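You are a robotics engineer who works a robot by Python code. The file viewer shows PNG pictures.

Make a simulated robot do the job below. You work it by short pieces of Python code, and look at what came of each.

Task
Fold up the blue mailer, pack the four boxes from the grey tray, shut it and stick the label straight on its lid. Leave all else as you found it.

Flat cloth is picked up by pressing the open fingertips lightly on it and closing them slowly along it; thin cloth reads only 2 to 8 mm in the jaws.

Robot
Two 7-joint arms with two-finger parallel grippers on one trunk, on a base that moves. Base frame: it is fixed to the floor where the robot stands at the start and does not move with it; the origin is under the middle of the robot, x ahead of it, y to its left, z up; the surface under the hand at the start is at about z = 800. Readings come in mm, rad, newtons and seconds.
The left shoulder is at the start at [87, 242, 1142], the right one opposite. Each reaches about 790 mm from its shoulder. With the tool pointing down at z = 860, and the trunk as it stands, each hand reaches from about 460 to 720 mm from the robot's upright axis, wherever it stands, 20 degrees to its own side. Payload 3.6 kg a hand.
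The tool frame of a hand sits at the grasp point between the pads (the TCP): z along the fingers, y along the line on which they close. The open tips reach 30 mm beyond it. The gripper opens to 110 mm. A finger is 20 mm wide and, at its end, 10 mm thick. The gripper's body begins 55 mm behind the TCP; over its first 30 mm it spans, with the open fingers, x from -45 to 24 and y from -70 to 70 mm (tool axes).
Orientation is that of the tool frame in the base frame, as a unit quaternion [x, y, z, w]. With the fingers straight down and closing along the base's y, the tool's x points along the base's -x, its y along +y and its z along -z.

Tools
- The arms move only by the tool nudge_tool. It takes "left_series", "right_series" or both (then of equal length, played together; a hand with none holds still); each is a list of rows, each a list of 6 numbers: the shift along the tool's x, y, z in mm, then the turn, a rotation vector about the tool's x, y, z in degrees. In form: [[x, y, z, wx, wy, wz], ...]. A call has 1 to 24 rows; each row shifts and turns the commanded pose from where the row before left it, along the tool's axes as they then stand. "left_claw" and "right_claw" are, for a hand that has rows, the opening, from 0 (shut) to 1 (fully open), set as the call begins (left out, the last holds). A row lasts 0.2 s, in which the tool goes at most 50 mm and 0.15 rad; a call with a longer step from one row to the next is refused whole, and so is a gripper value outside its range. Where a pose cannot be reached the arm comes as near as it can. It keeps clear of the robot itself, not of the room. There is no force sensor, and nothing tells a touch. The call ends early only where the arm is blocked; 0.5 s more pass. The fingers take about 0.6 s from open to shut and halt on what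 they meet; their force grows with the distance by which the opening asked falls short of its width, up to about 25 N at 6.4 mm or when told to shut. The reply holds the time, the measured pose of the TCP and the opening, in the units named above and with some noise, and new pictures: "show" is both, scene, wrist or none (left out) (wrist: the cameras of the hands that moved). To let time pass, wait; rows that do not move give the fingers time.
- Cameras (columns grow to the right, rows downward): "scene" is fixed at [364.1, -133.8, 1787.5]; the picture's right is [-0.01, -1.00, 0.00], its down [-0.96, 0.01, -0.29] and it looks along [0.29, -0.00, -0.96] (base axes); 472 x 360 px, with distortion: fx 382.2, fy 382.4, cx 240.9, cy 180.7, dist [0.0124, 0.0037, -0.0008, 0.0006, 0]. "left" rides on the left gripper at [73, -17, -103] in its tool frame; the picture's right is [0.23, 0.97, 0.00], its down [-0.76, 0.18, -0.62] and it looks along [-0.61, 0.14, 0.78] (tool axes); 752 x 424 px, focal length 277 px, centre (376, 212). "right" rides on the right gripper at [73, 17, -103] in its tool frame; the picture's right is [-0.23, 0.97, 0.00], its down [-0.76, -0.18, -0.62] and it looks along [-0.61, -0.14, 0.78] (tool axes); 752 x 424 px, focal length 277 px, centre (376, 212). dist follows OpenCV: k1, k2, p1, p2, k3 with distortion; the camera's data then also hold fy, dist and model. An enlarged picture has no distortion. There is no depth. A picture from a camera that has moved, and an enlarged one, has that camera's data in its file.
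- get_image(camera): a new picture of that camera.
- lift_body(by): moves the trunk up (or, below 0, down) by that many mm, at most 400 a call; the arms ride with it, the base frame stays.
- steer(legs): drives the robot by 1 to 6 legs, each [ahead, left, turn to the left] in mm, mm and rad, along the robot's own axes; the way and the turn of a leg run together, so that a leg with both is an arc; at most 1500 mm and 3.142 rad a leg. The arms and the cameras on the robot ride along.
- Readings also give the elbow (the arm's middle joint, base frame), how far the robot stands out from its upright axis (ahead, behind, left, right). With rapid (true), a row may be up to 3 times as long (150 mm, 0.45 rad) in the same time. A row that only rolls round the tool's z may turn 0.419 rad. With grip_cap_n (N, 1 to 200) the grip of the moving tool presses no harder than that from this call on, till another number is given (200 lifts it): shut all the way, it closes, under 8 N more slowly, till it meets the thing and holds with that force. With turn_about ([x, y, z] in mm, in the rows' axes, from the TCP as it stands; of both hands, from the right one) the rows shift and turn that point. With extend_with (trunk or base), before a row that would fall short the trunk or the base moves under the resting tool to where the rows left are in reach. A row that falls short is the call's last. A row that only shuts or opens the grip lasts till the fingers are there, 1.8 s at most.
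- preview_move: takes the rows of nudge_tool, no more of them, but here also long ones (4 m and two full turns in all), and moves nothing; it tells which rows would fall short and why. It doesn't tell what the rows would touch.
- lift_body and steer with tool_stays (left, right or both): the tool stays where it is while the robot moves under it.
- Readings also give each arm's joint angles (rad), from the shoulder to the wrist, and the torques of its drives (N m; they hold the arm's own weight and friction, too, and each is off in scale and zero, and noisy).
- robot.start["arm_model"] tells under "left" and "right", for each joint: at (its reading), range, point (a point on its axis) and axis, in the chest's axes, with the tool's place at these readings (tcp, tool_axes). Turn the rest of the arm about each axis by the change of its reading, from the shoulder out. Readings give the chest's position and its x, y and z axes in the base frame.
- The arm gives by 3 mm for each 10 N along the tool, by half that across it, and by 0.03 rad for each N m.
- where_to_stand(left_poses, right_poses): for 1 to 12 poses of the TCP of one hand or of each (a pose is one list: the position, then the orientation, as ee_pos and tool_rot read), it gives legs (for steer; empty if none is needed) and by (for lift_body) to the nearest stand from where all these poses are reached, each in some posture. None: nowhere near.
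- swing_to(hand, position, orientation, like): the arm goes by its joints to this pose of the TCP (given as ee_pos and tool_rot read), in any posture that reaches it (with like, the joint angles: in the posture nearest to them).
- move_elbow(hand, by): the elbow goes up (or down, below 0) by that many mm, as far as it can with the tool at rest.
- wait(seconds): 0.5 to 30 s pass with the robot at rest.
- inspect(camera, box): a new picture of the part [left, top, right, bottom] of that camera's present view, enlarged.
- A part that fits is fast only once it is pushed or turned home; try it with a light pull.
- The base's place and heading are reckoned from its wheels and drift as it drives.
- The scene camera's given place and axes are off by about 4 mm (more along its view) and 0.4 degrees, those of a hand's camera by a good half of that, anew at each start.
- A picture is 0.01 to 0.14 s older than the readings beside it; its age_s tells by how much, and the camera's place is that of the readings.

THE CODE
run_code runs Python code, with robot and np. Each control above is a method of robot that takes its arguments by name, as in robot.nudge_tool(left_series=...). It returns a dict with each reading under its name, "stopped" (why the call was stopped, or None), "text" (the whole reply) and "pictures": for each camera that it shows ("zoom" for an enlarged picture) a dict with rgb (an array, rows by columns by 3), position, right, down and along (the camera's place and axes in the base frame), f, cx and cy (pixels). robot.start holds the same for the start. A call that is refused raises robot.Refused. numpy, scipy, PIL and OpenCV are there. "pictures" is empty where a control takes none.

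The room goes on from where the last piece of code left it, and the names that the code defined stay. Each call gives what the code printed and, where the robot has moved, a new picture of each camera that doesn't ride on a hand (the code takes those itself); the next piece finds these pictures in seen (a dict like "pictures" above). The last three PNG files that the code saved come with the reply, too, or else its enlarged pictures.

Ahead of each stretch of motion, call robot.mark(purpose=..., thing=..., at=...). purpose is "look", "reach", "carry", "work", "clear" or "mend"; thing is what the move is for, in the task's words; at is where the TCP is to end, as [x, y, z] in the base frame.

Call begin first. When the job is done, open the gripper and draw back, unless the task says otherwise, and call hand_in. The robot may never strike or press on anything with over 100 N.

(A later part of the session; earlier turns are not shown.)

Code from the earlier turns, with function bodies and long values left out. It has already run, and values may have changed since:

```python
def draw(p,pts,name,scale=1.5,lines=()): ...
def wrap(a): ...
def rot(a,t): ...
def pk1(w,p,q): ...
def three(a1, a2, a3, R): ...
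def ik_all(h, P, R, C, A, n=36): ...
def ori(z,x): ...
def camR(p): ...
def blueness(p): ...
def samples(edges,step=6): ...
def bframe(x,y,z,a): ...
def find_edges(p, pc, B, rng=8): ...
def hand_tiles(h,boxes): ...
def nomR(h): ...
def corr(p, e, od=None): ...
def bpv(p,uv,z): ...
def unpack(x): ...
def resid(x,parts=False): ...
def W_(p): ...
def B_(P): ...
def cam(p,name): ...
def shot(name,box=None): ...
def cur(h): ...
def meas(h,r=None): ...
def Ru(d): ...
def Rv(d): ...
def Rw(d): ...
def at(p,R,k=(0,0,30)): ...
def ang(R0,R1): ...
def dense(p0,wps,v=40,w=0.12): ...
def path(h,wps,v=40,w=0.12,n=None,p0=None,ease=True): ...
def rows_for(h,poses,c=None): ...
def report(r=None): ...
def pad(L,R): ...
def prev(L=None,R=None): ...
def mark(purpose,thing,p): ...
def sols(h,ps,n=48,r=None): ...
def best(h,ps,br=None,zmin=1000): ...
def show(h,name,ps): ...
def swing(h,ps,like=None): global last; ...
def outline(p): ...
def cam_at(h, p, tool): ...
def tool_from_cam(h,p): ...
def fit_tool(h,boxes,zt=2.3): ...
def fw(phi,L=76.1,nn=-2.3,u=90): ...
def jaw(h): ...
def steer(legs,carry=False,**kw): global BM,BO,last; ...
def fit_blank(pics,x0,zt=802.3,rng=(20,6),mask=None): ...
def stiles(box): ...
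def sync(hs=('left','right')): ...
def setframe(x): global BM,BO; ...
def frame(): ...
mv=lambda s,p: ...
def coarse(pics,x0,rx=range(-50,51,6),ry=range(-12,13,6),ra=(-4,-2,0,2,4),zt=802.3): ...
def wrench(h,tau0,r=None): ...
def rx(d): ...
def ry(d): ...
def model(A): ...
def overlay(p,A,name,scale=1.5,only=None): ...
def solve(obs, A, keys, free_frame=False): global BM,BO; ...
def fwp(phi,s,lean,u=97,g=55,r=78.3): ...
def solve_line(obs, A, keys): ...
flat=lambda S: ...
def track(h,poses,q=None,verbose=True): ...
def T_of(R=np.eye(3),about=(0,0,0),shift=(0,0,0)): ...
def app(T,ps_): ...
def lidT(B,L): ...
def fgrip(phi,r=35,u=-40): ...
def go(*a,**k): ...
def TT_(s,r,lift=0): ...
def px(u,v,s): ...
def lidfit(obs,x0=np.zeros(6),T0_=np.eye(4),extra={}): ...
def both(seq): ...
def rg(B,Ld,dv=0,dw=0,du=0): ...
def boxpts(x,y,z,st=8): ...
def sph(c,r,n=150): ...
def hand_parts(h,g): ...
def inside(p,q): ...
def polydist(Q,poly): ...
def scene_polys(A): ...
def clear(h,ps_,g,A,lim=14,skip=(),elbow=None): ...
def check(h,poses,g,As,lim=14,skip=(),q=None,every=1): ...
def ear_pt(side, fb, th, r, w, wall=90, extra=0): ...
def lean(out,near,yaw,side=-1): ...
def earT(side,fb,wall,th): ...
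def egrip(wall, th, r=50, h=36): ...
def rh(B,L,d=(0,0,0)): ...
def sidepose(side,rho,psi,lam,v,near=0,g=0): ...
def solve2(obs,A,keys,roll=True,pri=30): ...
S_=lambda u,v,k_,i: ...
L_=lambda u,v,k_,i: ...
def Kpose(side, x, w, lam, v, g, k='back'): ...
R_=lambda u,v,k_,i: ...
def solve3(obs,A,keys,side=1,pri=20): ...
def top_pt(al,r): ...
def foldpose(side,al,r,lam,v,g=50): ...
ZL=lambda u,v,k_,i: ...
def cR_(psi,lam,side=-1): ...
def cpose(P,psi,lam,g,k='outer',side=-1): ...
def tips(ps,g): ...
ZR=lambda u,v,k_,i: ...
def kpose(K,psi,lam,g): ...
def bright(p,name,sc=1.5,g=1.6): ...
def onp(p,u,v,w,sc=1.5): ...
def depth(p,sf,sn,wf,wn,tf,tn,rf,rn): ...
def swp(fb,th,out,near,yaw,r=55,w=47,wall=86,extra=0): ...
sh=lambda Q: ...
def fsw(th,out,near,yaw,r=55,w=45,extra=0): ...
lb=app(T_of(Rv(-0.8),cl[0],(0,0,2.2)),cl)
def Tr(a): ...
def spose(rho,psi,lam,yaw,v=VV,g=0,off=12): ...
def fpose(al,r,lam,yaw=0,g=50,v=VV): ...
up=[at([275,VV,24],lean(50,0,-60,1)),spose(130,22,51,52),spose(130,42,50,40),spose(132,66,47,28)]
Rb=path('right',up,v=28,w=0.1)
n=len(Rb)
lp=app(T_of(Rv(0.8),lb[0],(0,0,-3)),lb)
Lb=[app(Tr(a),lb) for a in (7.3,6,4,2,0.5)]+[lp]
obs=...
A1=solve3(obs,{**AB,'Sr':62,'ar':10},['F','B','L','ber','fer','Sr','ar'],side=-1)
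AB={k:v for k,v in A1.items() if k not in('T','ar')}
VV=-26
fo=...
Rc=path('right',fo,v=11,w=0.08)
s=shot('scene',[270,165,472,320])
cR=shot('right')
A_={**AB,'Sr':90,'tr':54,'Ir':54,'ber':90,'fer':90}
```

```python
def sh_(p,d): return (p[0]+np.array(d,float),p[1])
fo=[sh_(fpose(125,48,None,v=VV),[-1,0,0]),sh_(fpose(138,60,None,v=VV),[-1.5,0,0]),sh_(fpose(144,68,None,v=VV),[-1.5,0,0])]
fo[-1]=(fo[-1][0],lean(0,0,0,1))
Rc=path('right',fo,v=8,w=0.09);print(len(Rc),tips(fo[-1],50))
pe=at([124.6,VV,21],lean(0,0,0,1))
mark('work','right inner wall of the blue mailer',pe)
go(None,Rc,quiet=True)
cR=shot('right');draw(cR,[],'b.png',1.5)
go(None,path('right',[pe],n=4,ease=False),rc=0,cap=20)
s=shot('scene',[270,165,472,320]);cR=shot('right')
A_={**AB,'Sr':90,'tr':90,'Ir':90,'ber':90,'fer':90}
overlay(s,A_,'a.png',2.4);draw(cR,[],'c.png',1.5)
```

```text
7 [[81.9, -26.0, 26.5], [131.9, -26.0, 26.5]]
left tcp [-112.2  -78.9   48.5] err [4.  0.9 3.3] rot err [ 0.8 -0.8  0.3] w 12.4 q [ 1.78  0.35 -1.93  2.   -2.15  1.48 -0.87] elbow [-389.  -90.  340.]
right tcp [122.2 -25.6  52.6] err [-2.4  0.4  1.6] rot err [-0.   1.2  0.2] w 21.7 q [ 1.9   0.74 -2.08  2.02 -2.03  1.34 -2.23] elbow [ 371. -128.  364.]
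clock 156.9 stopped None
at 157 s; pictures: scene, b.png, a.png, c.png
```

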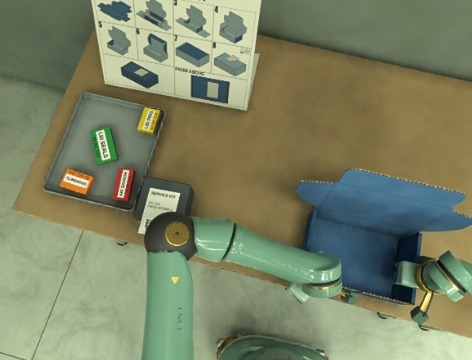

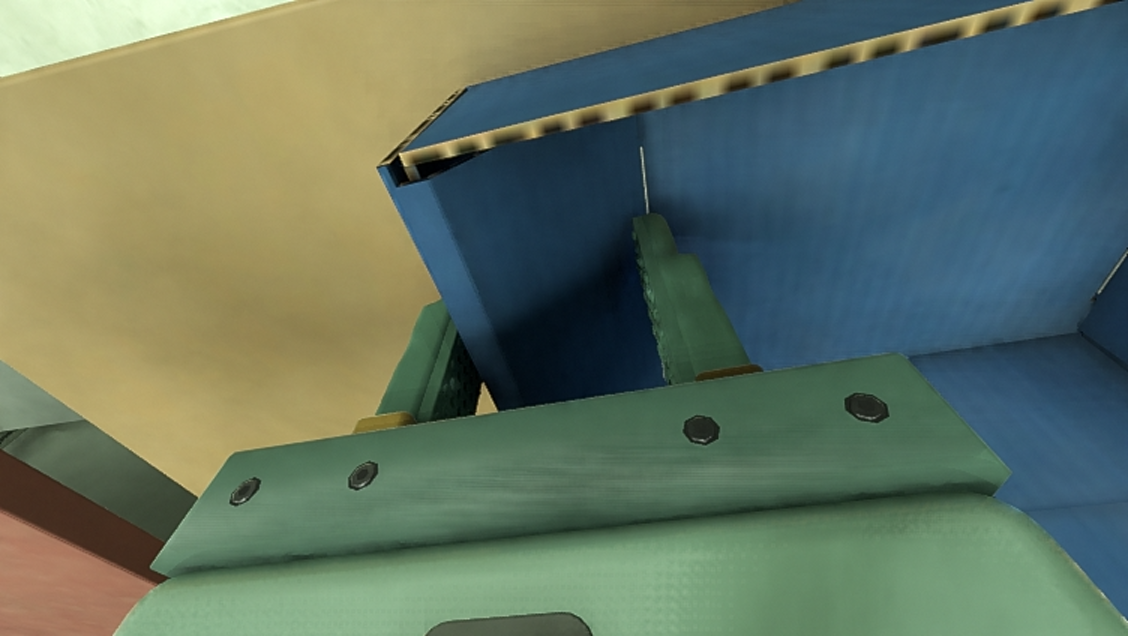

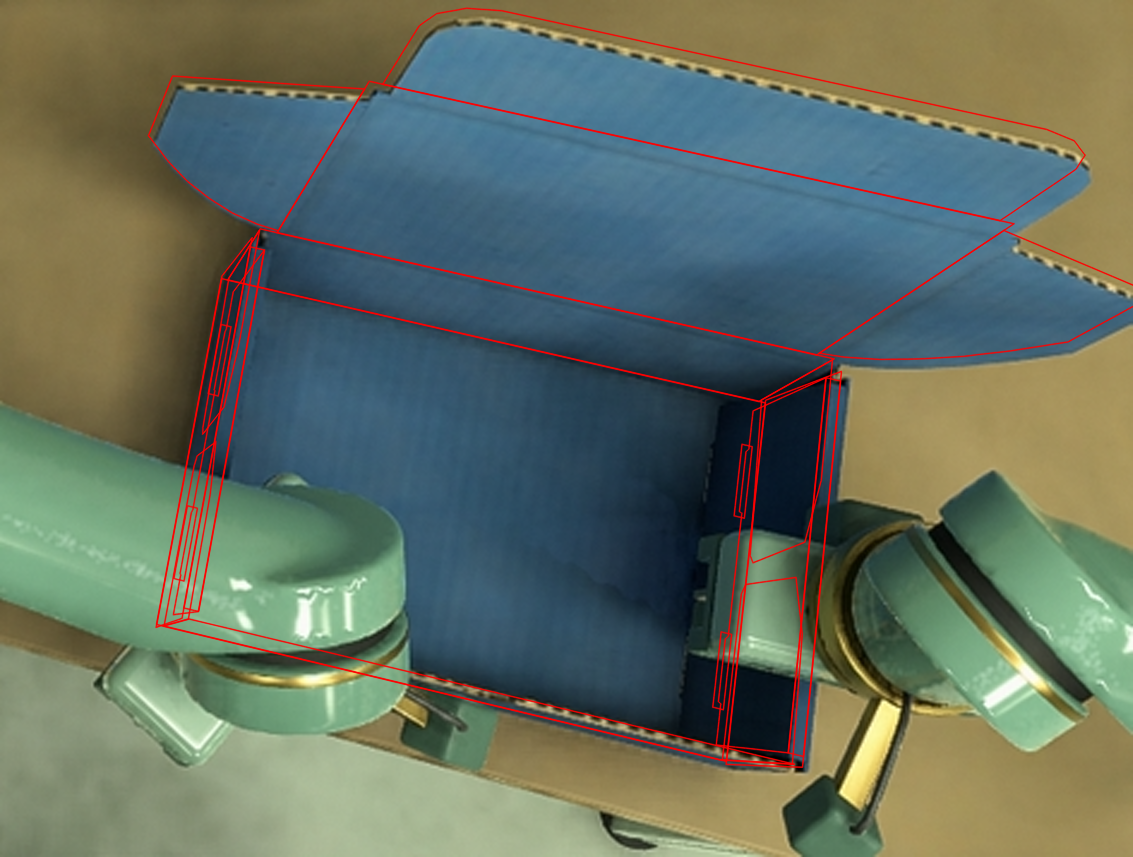

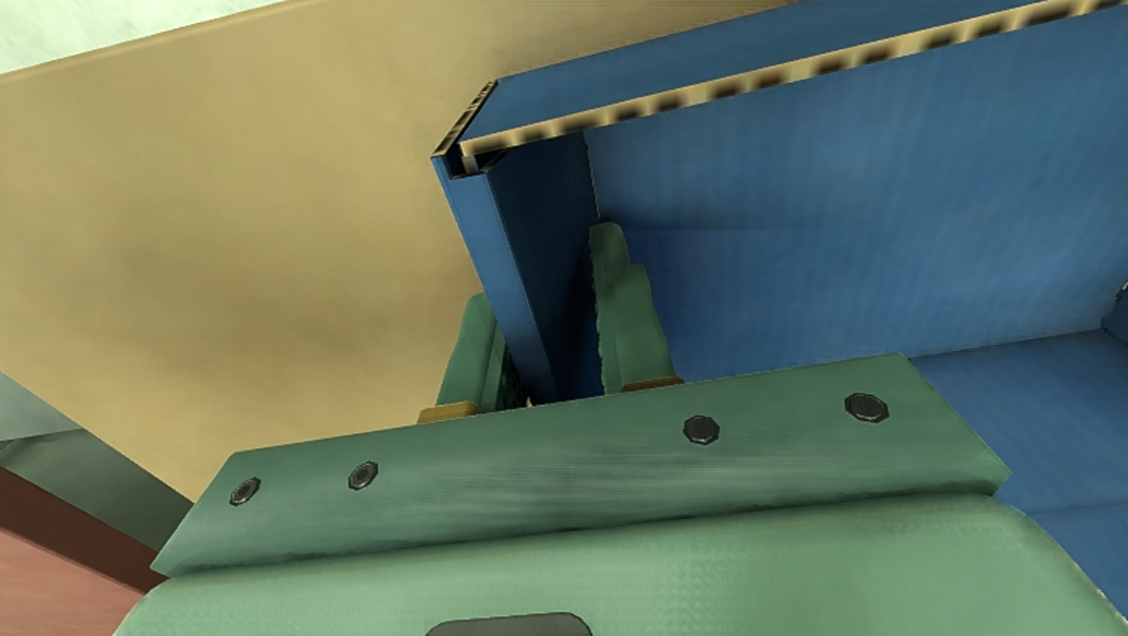

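```python
c0=cur('right')
go(None,[sh_(c0,[0.5,0,2]),sh_(c0,[1,0,3.5]),sh_(c0,[1,0,3.5])],rc=0,cap=200)
s=shot('scene',[385,225,445,310]);cR=shot('right');cL=shot('left')
draw(s,[],'a.png',2.4);draw(cR,[],'c.png',1.5)
```

```text
left tcp [-112.3  -79.1   48.5] err [4.  0.7 3.3] rot err [ 0.8 -0.8  0.4] w 12.4 q [ 1.78  0.35 -1.93  2.   -2.15  1.48 -0.87] elbow [-389.  -90.  340.]
right tcp [127.8 -25.8  54.2] err [ 2.2  0.2 -0.3] rot err [-0.1 -0.  -0.3] w 8.6 q [ 1.92  0.74 -2.09  2.02 -2.03  1.36 -2.23] elbow [ 369. -123.  364.]
clock 158.2 stopped None
at 158 s; pictures: scene, a.png, c.png
```

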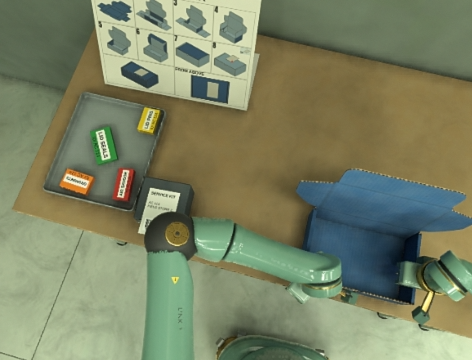

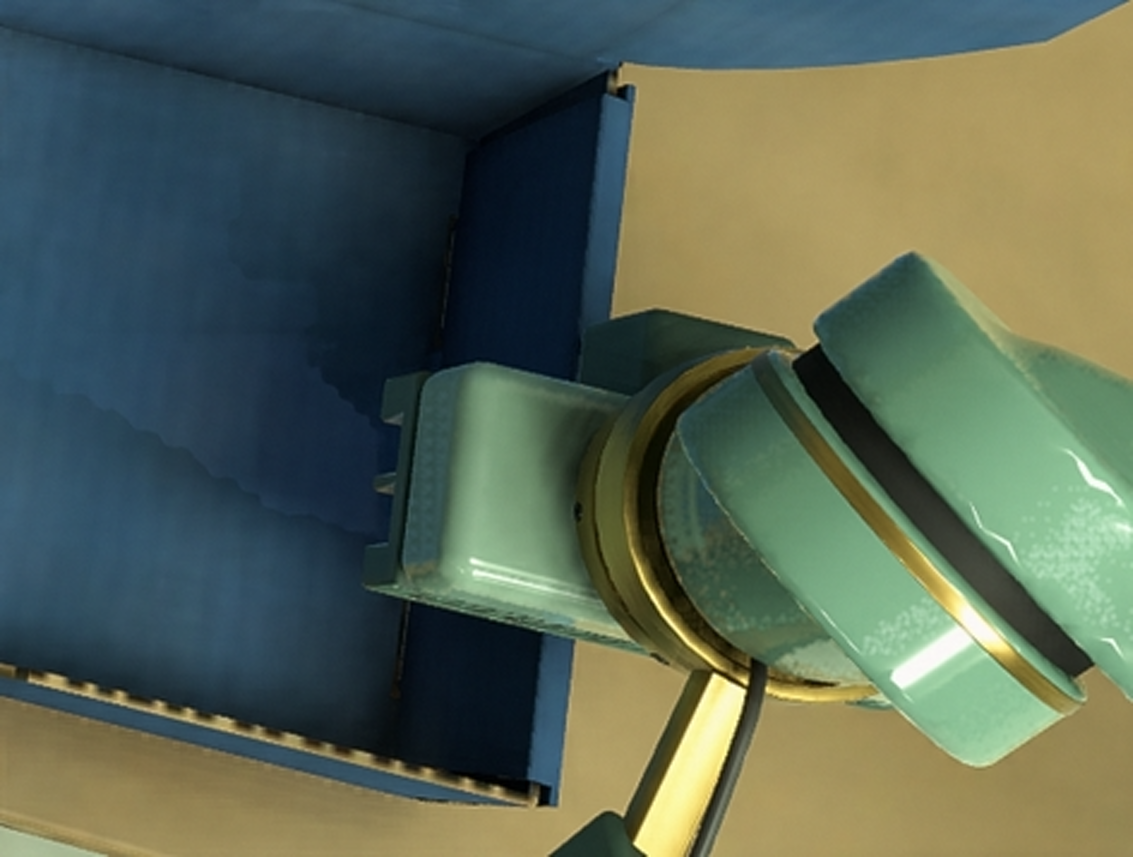

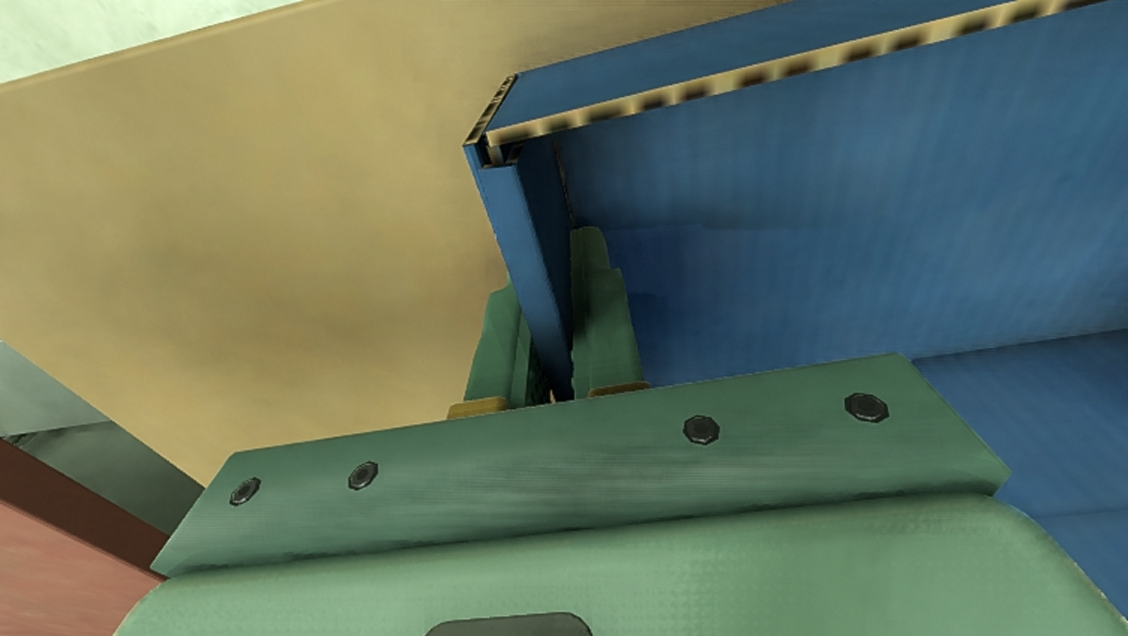

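```python
za=shot('right',[300,75,400,155]);bright(za,'a.png',1.5,1.8)
c0=cur('right');pe=sh_(c0,[1.5,0,-12])
mark('work','tabs of the right inner wall of the blue mailer',pe)
go(None,path('right',[pe],n=3,ease=False))
zb=shot('right',[300,75,400,155]);bright(zb,'b.png',1.5,1.8)
s=shot('scene',[395,232,425,255]);bright(s,'c.png',2.4,2.5)
```

```text
left tcp [-112.3  -79.3   48.5] err [3.9 0.5 3.3] rot err [ 0.8 -0.8  0.4] w 12.4 q [ 1.78  0.35 -1.93  2.   -2.15  1.48 -0.87] elbow [-389.  -90.  340.]
right tcp [127.3 -25.8  53.2] err [ 0.2  0.2 10.7] rot err [ 0.1  0.  -0.3] w 9.2 q [ 1.91  0.74 -2.09  2.01 -2.03  1.35 -2.23] elbow [ 373. -124.  363.]
clock 159.1 stopped None
at 159 s; pictures: scene, a.png, b.png, c.png
```

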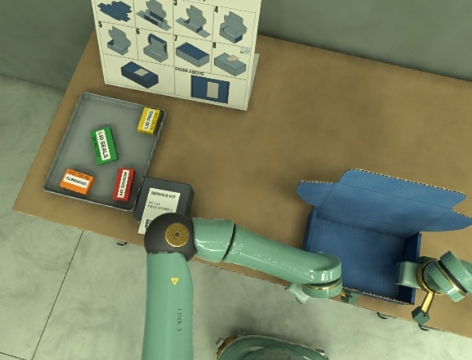

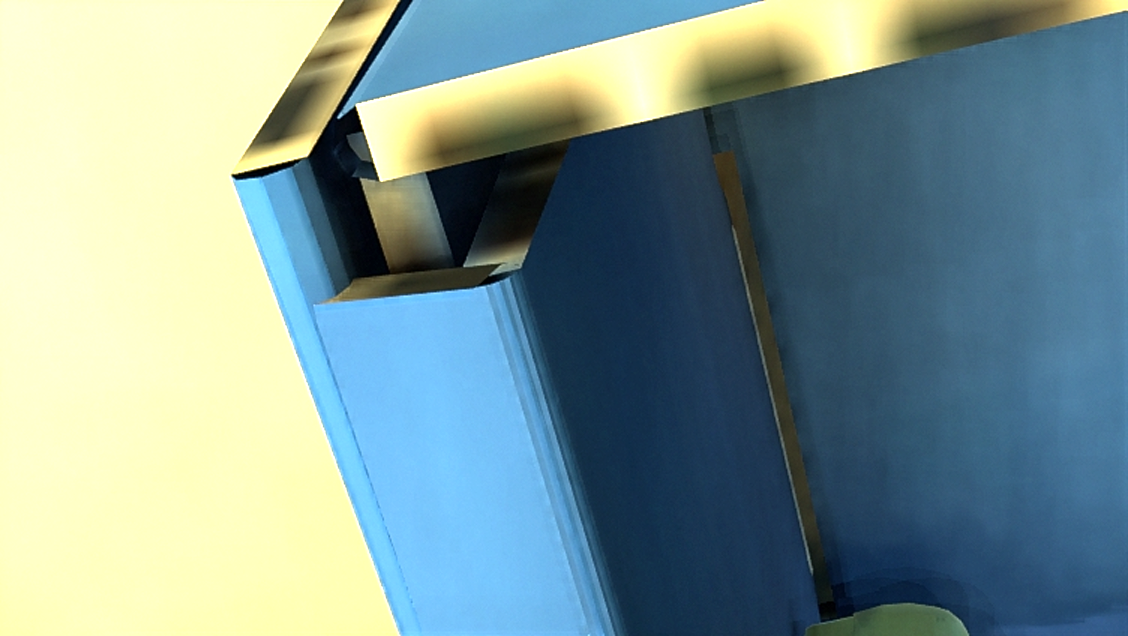

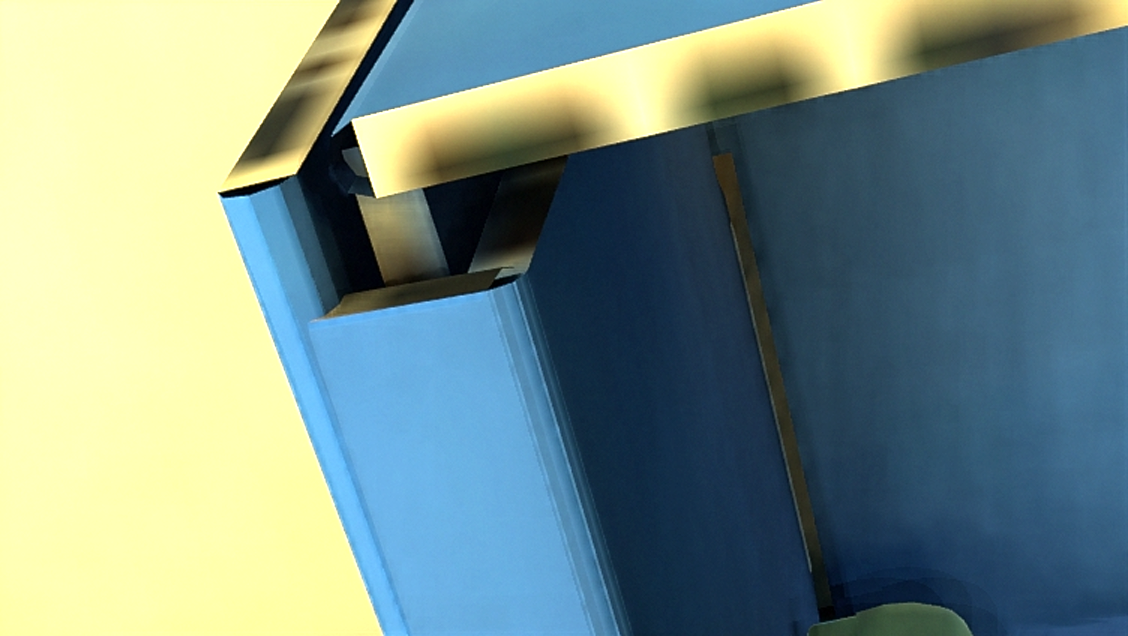

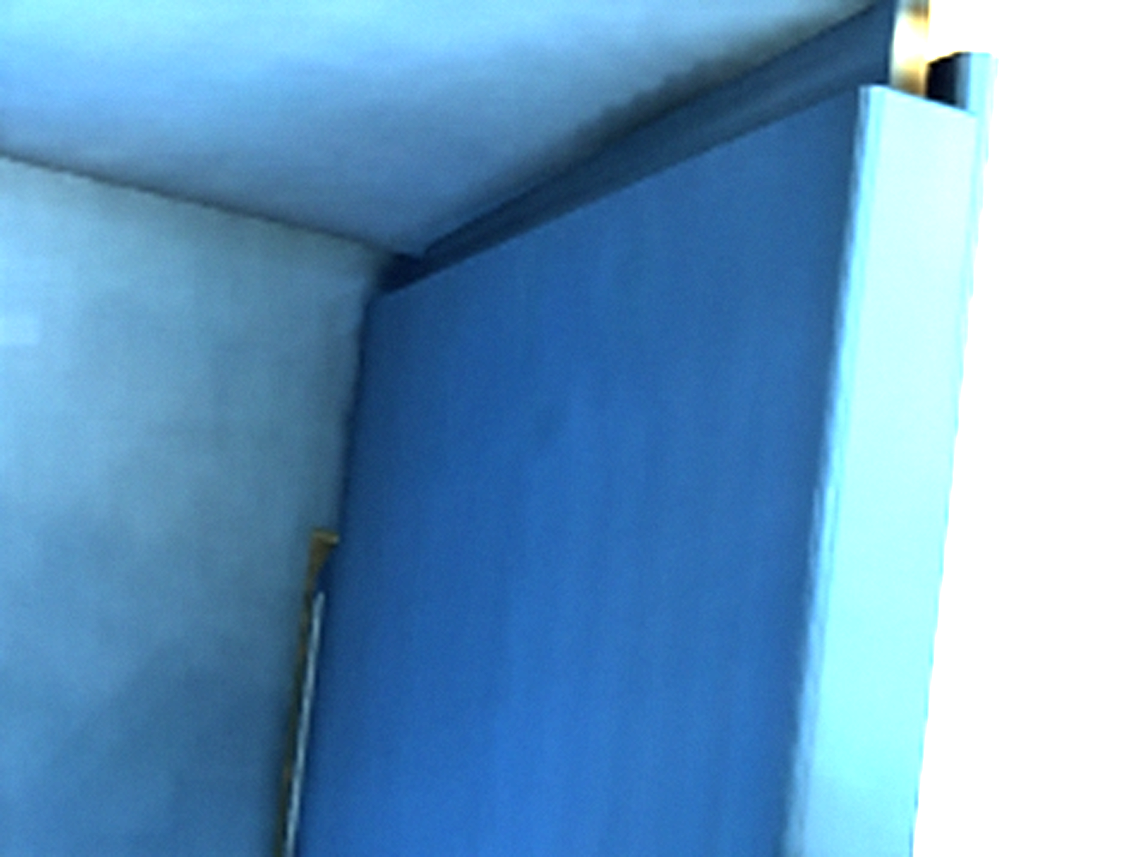

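```python
R0=lean(0,0,0,1)
w1=at([127.3,VV,24],R0);w2=at([127,-14,70],R0);w3=at([126,0,95],R0)
mark('reach','top of the right double wall of the blue mailer',at([125.5,0,83],R0))
go(None,[w1]+path('right',[w2,w3],p0=w1,v=30),rc=26/110)
s=shot('scene',[270,165,472,320]);cR=shot('right');zb=shot('right',[280,20,420,130]);bright(zb,'b.png',1.5,1.8)
draw(s,[],'a.png',2.4);draw(cR,[],'c.png',1.5)
```

```text
left tcp [-112.5  -79.3   48.5] err [3.7 0.5 3.3] rot err [ 0.7 -0.7  0.4] w 12.4 q [ 1.78  0.35 -1.93  2.   -2.15  1.48 -0.86] elbow [-389.  -90.  340.]
right tcp [127.1  -0.  124.6] err [ 1.1 -0.  -0.4] rot err [0.  0.  0.2] w 26.1 q [ 2.06  0.74 -2.03  1.96 -1.89  1.49 -2.4 ] elbow [ 372. -129.  401.]
clock 160.5 stopped None
at 161 s; pictures: scene, b.png, a.png, c.png
```

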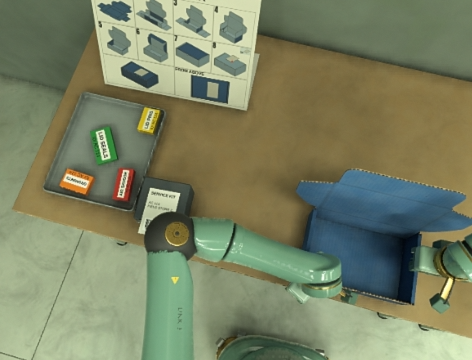

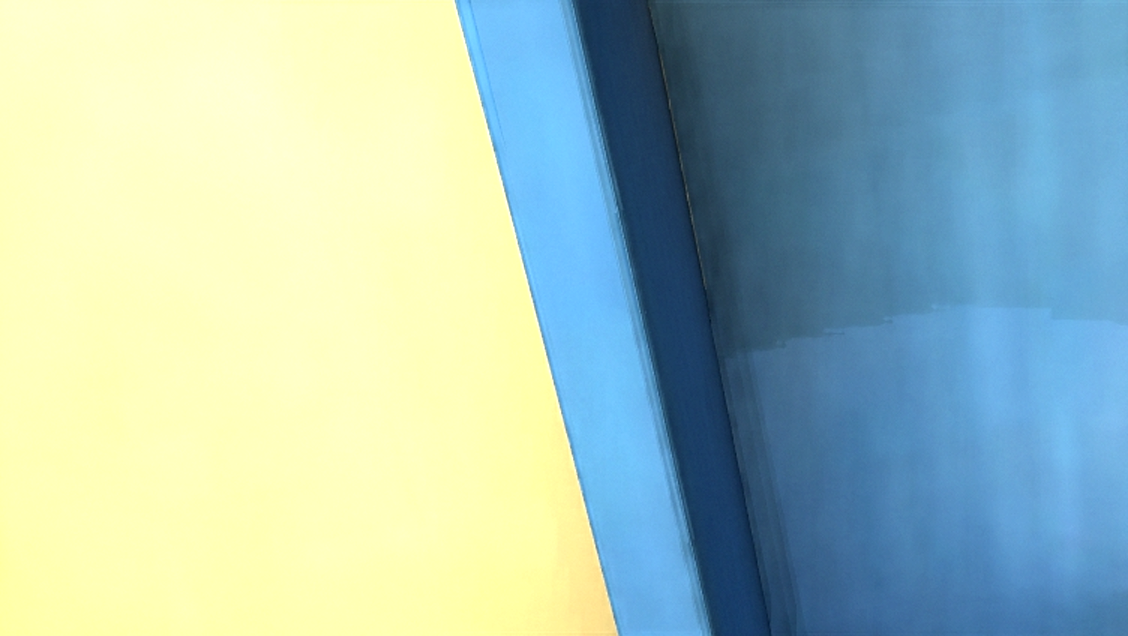

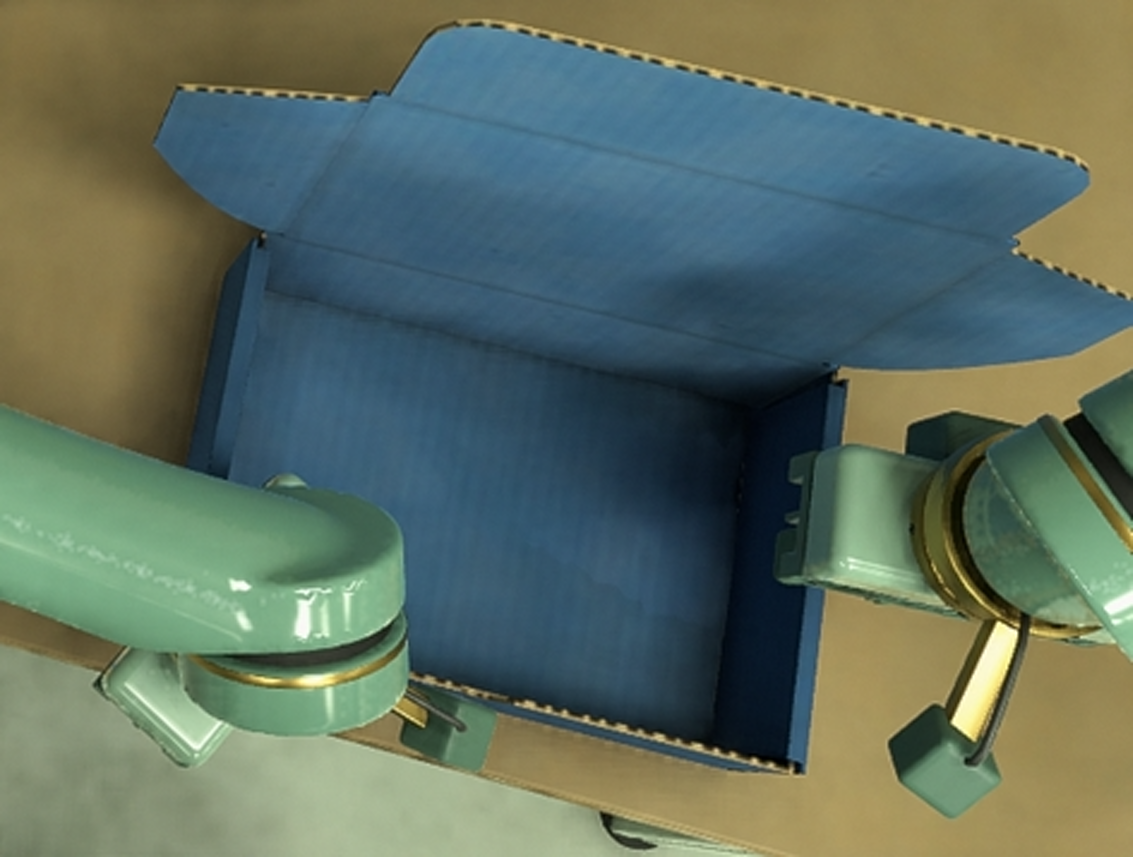

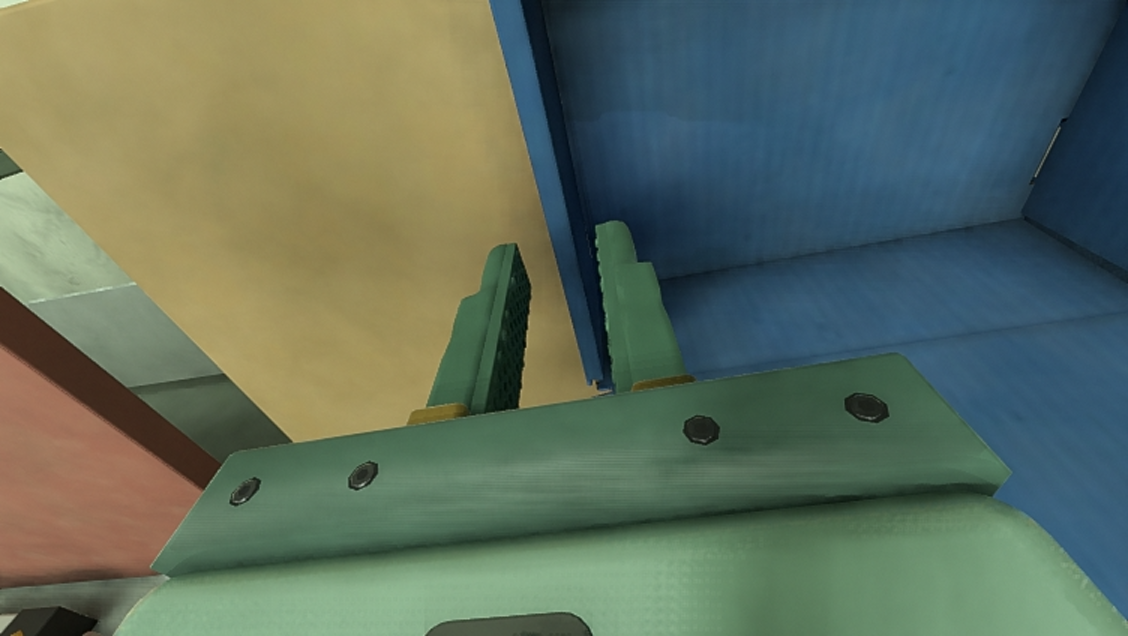

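```python
sa=shot('scene',[395,232,425,255]);bright(sa,'a.png',2.0,2.5)
pe=at([125.5,0,74],R0)
mark('work','top of the right double wall of the blue mailer',pe)
go(None,[at([125.7,0,w_],R0) for w_ in (92,86,80,76,74)],rc=0)
sb=shot('scene',[395,232,425,255]);bright(sb,'b.png',2.0,2.5);cR=shot('right');draw(cR,[],'c.png',1.5)
```

```text
left tcp [-112.6  -79.3   48.5] err [3.6 0.5 3.3] rot err [ 0.7 -0.7  0.4] w 12.1 q [ 1.78  0.35 -1.93  2.   -2.15  1.48 -0.87] elbow [-389.  -90.  340.]
right tcp [126.4   0.  110.8] err [0.7 0.  6.8] rot err [0.2 0.1 0.5] w 0.1 q [ 2.03  0.73 -2.04  1.96 -1.91  1.46 -2.38] elbow [ 371. -126.  392.]
clock 161.7 stopped None
at 162 s; pictures: scene, a.png, b.png, c.png
```

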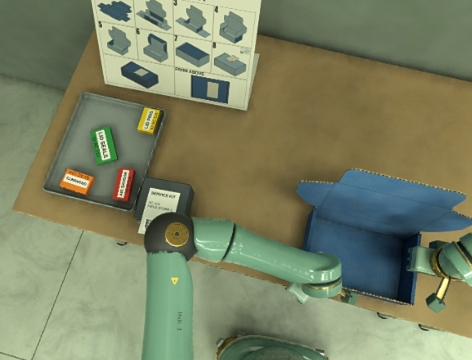

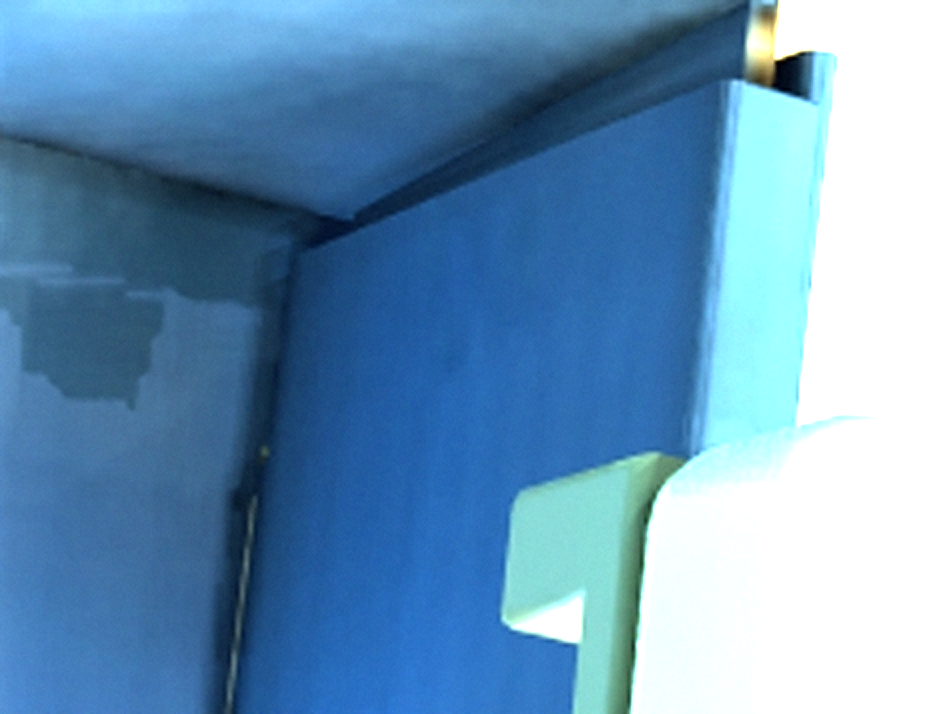

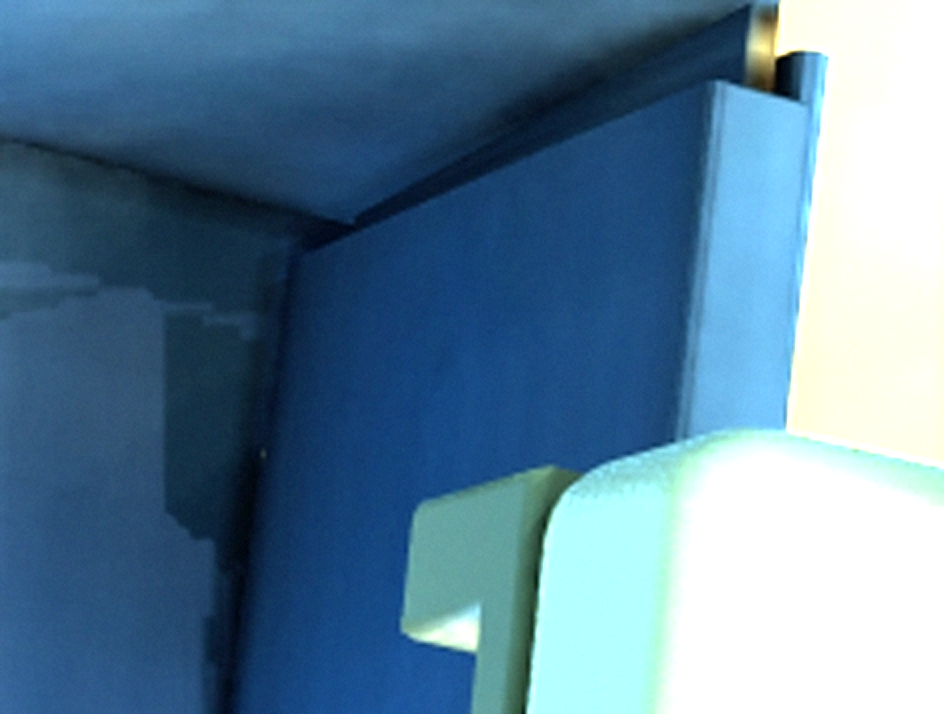

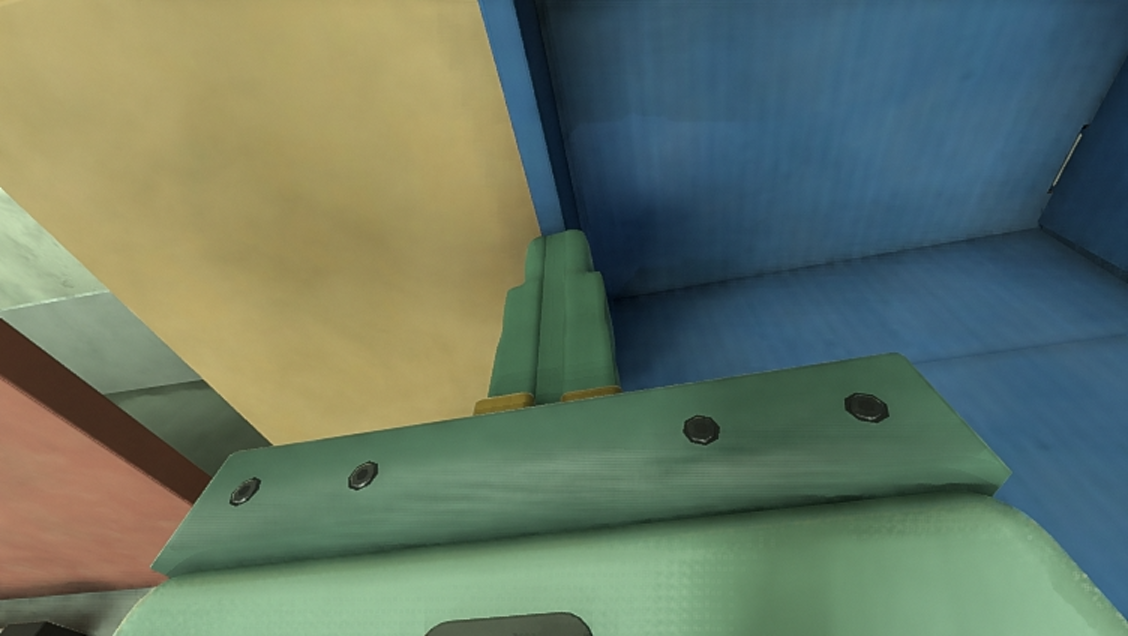

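```python
cl=meas('left');RL=cR_(58,0)
w1=(np.array([cl[0][0],cl[0][1],49.5]),RL);w2=at([-113,-77,78],RL);w3=at([-118,-55,98],RL);w4=at([-122,0,95],RL)
Lp=[w1]+path('left',[w2,w3,w4],p0=w1,v=32);prev(Lp)
mark('reach','top of the left double wall of the blue mailer',at([-123,0,83],RL))
go(Lp,lc=25/110)
s=shot('scene',[270,165,472,320]);cL=shot('left');cR=shot('right')
overlay(s,{**AB,'Sr':90,'tr':90,'Ir':90,'ber':90,'fer':90},'a.png',2.4);overlay(cL,AB,'b.png',1.5,only=['F','tl','B']);
zb=shot('right',[670,70,750,160]);bright(zb,'c.png',1.5,1.8)
```

```text
preview: every row is in reach
left tcp [-119.7   -0.1  125.6] err [ 2.3 -0.1  0.6] rot err [ 0.3 -0.1  0. ] w 25.2 q [ 1.93  0.35 -1.86  1.75 -1.92  1.57 -1.26] elbow [-385.  -94.  383.]
right tcp [126.1   0.  110.8] err [0.4 0.  6.8] rot err [0.2 0.  0.5] w 0.1 q [ 2.03  0.73 -2.04  1.96 -1.91  1.46 -2.38] elbow [ 371. -126.  392.]
clock 164.2 stopped None
at 164 s; pictures: scene, a.png, b.png, c.png
```

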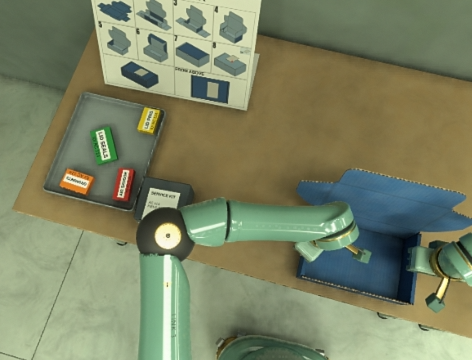

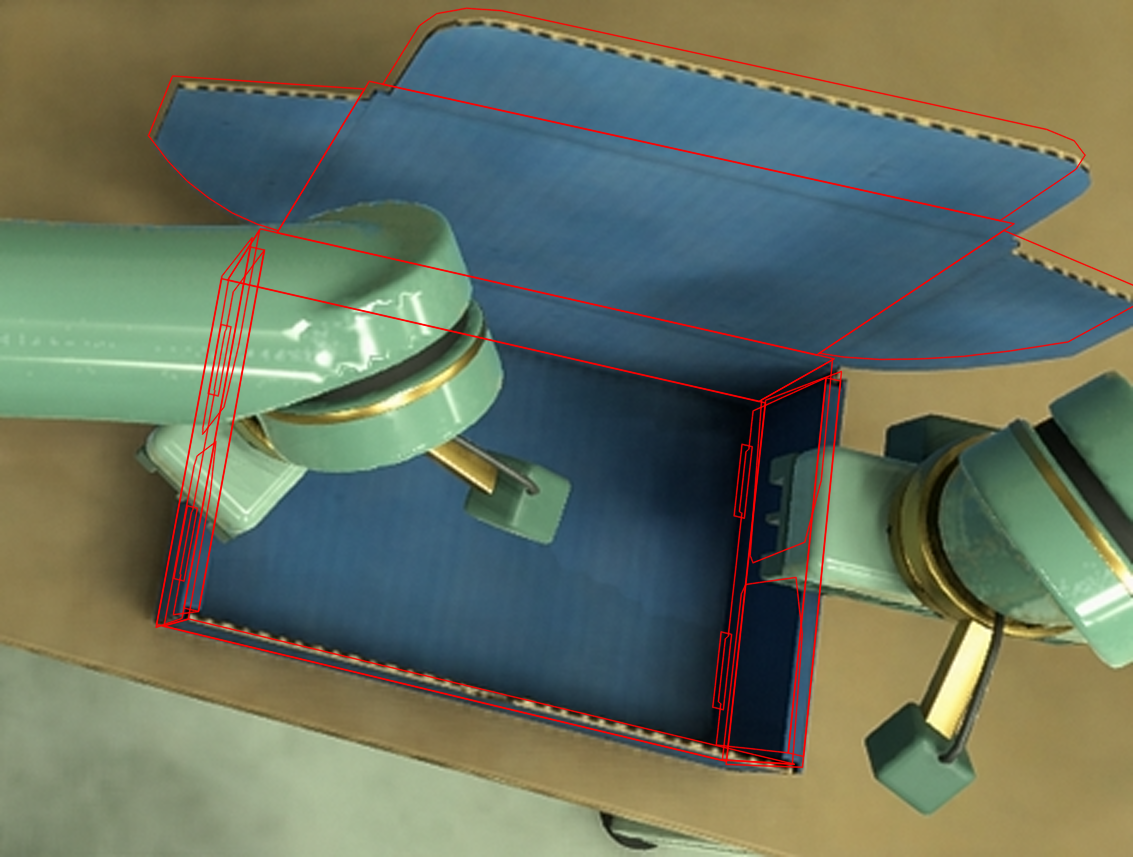

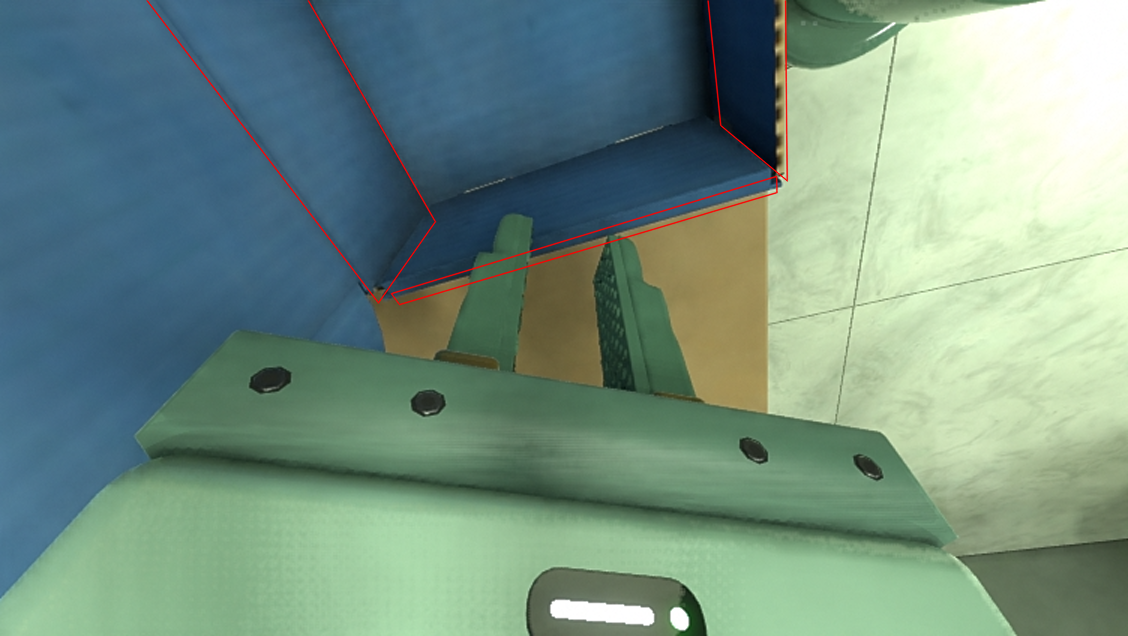

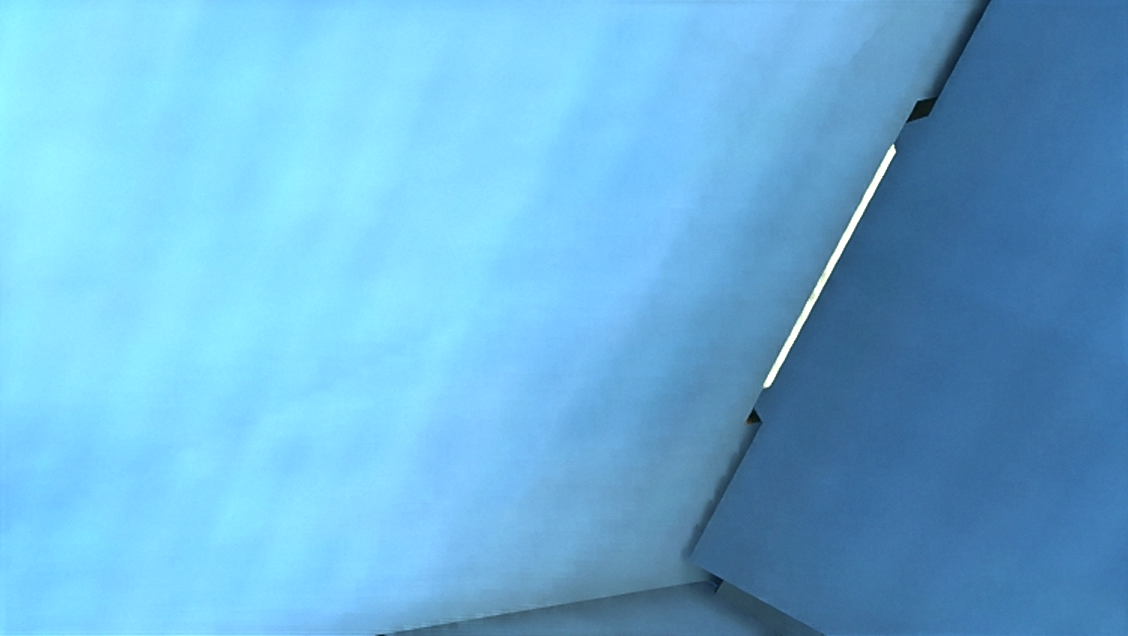

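```python
pe=at([-123.5,0,73],RL)
mark('work','top of the left double wall of the blue mailer',pe)
go([at([-123.3,0,w_],RL) for w_ in (92,86,80,76,73.5)],lc=0)
zb=shot('right',[670,70,750,160]);bright(zb,'c.png',1.5,1.8)
cL=shot('left');draw(cL,[],'b.png',1.5)
st_=shot('scene',[35,85,200,240]);draw(st_,[],'a.png',2.4)
```

```text
left tcp [-121.6    0.8  110.5] err [1.7 0.8 7. ] rot err [ 0.4 -0.3 -0. ] w 0.0 q [ 1.9   0.35 -1.87  1.75 -1.94  1.54 -1.24] elbow [-386.  -93.  378.]
right tcp [126.1  -0.1 110.8] err [ 0.4 -0.1  6.8] rot err [0.3 0.  0.4] w 0.1 q [ 2.03  0.73 -2.04  1.96 -1.91  1.46 -2.38] elbow [ 368. -128.  392.]
clock 165.4 stopped None
at 166 s; pictures: scene, c.png, b.png, a.png
```

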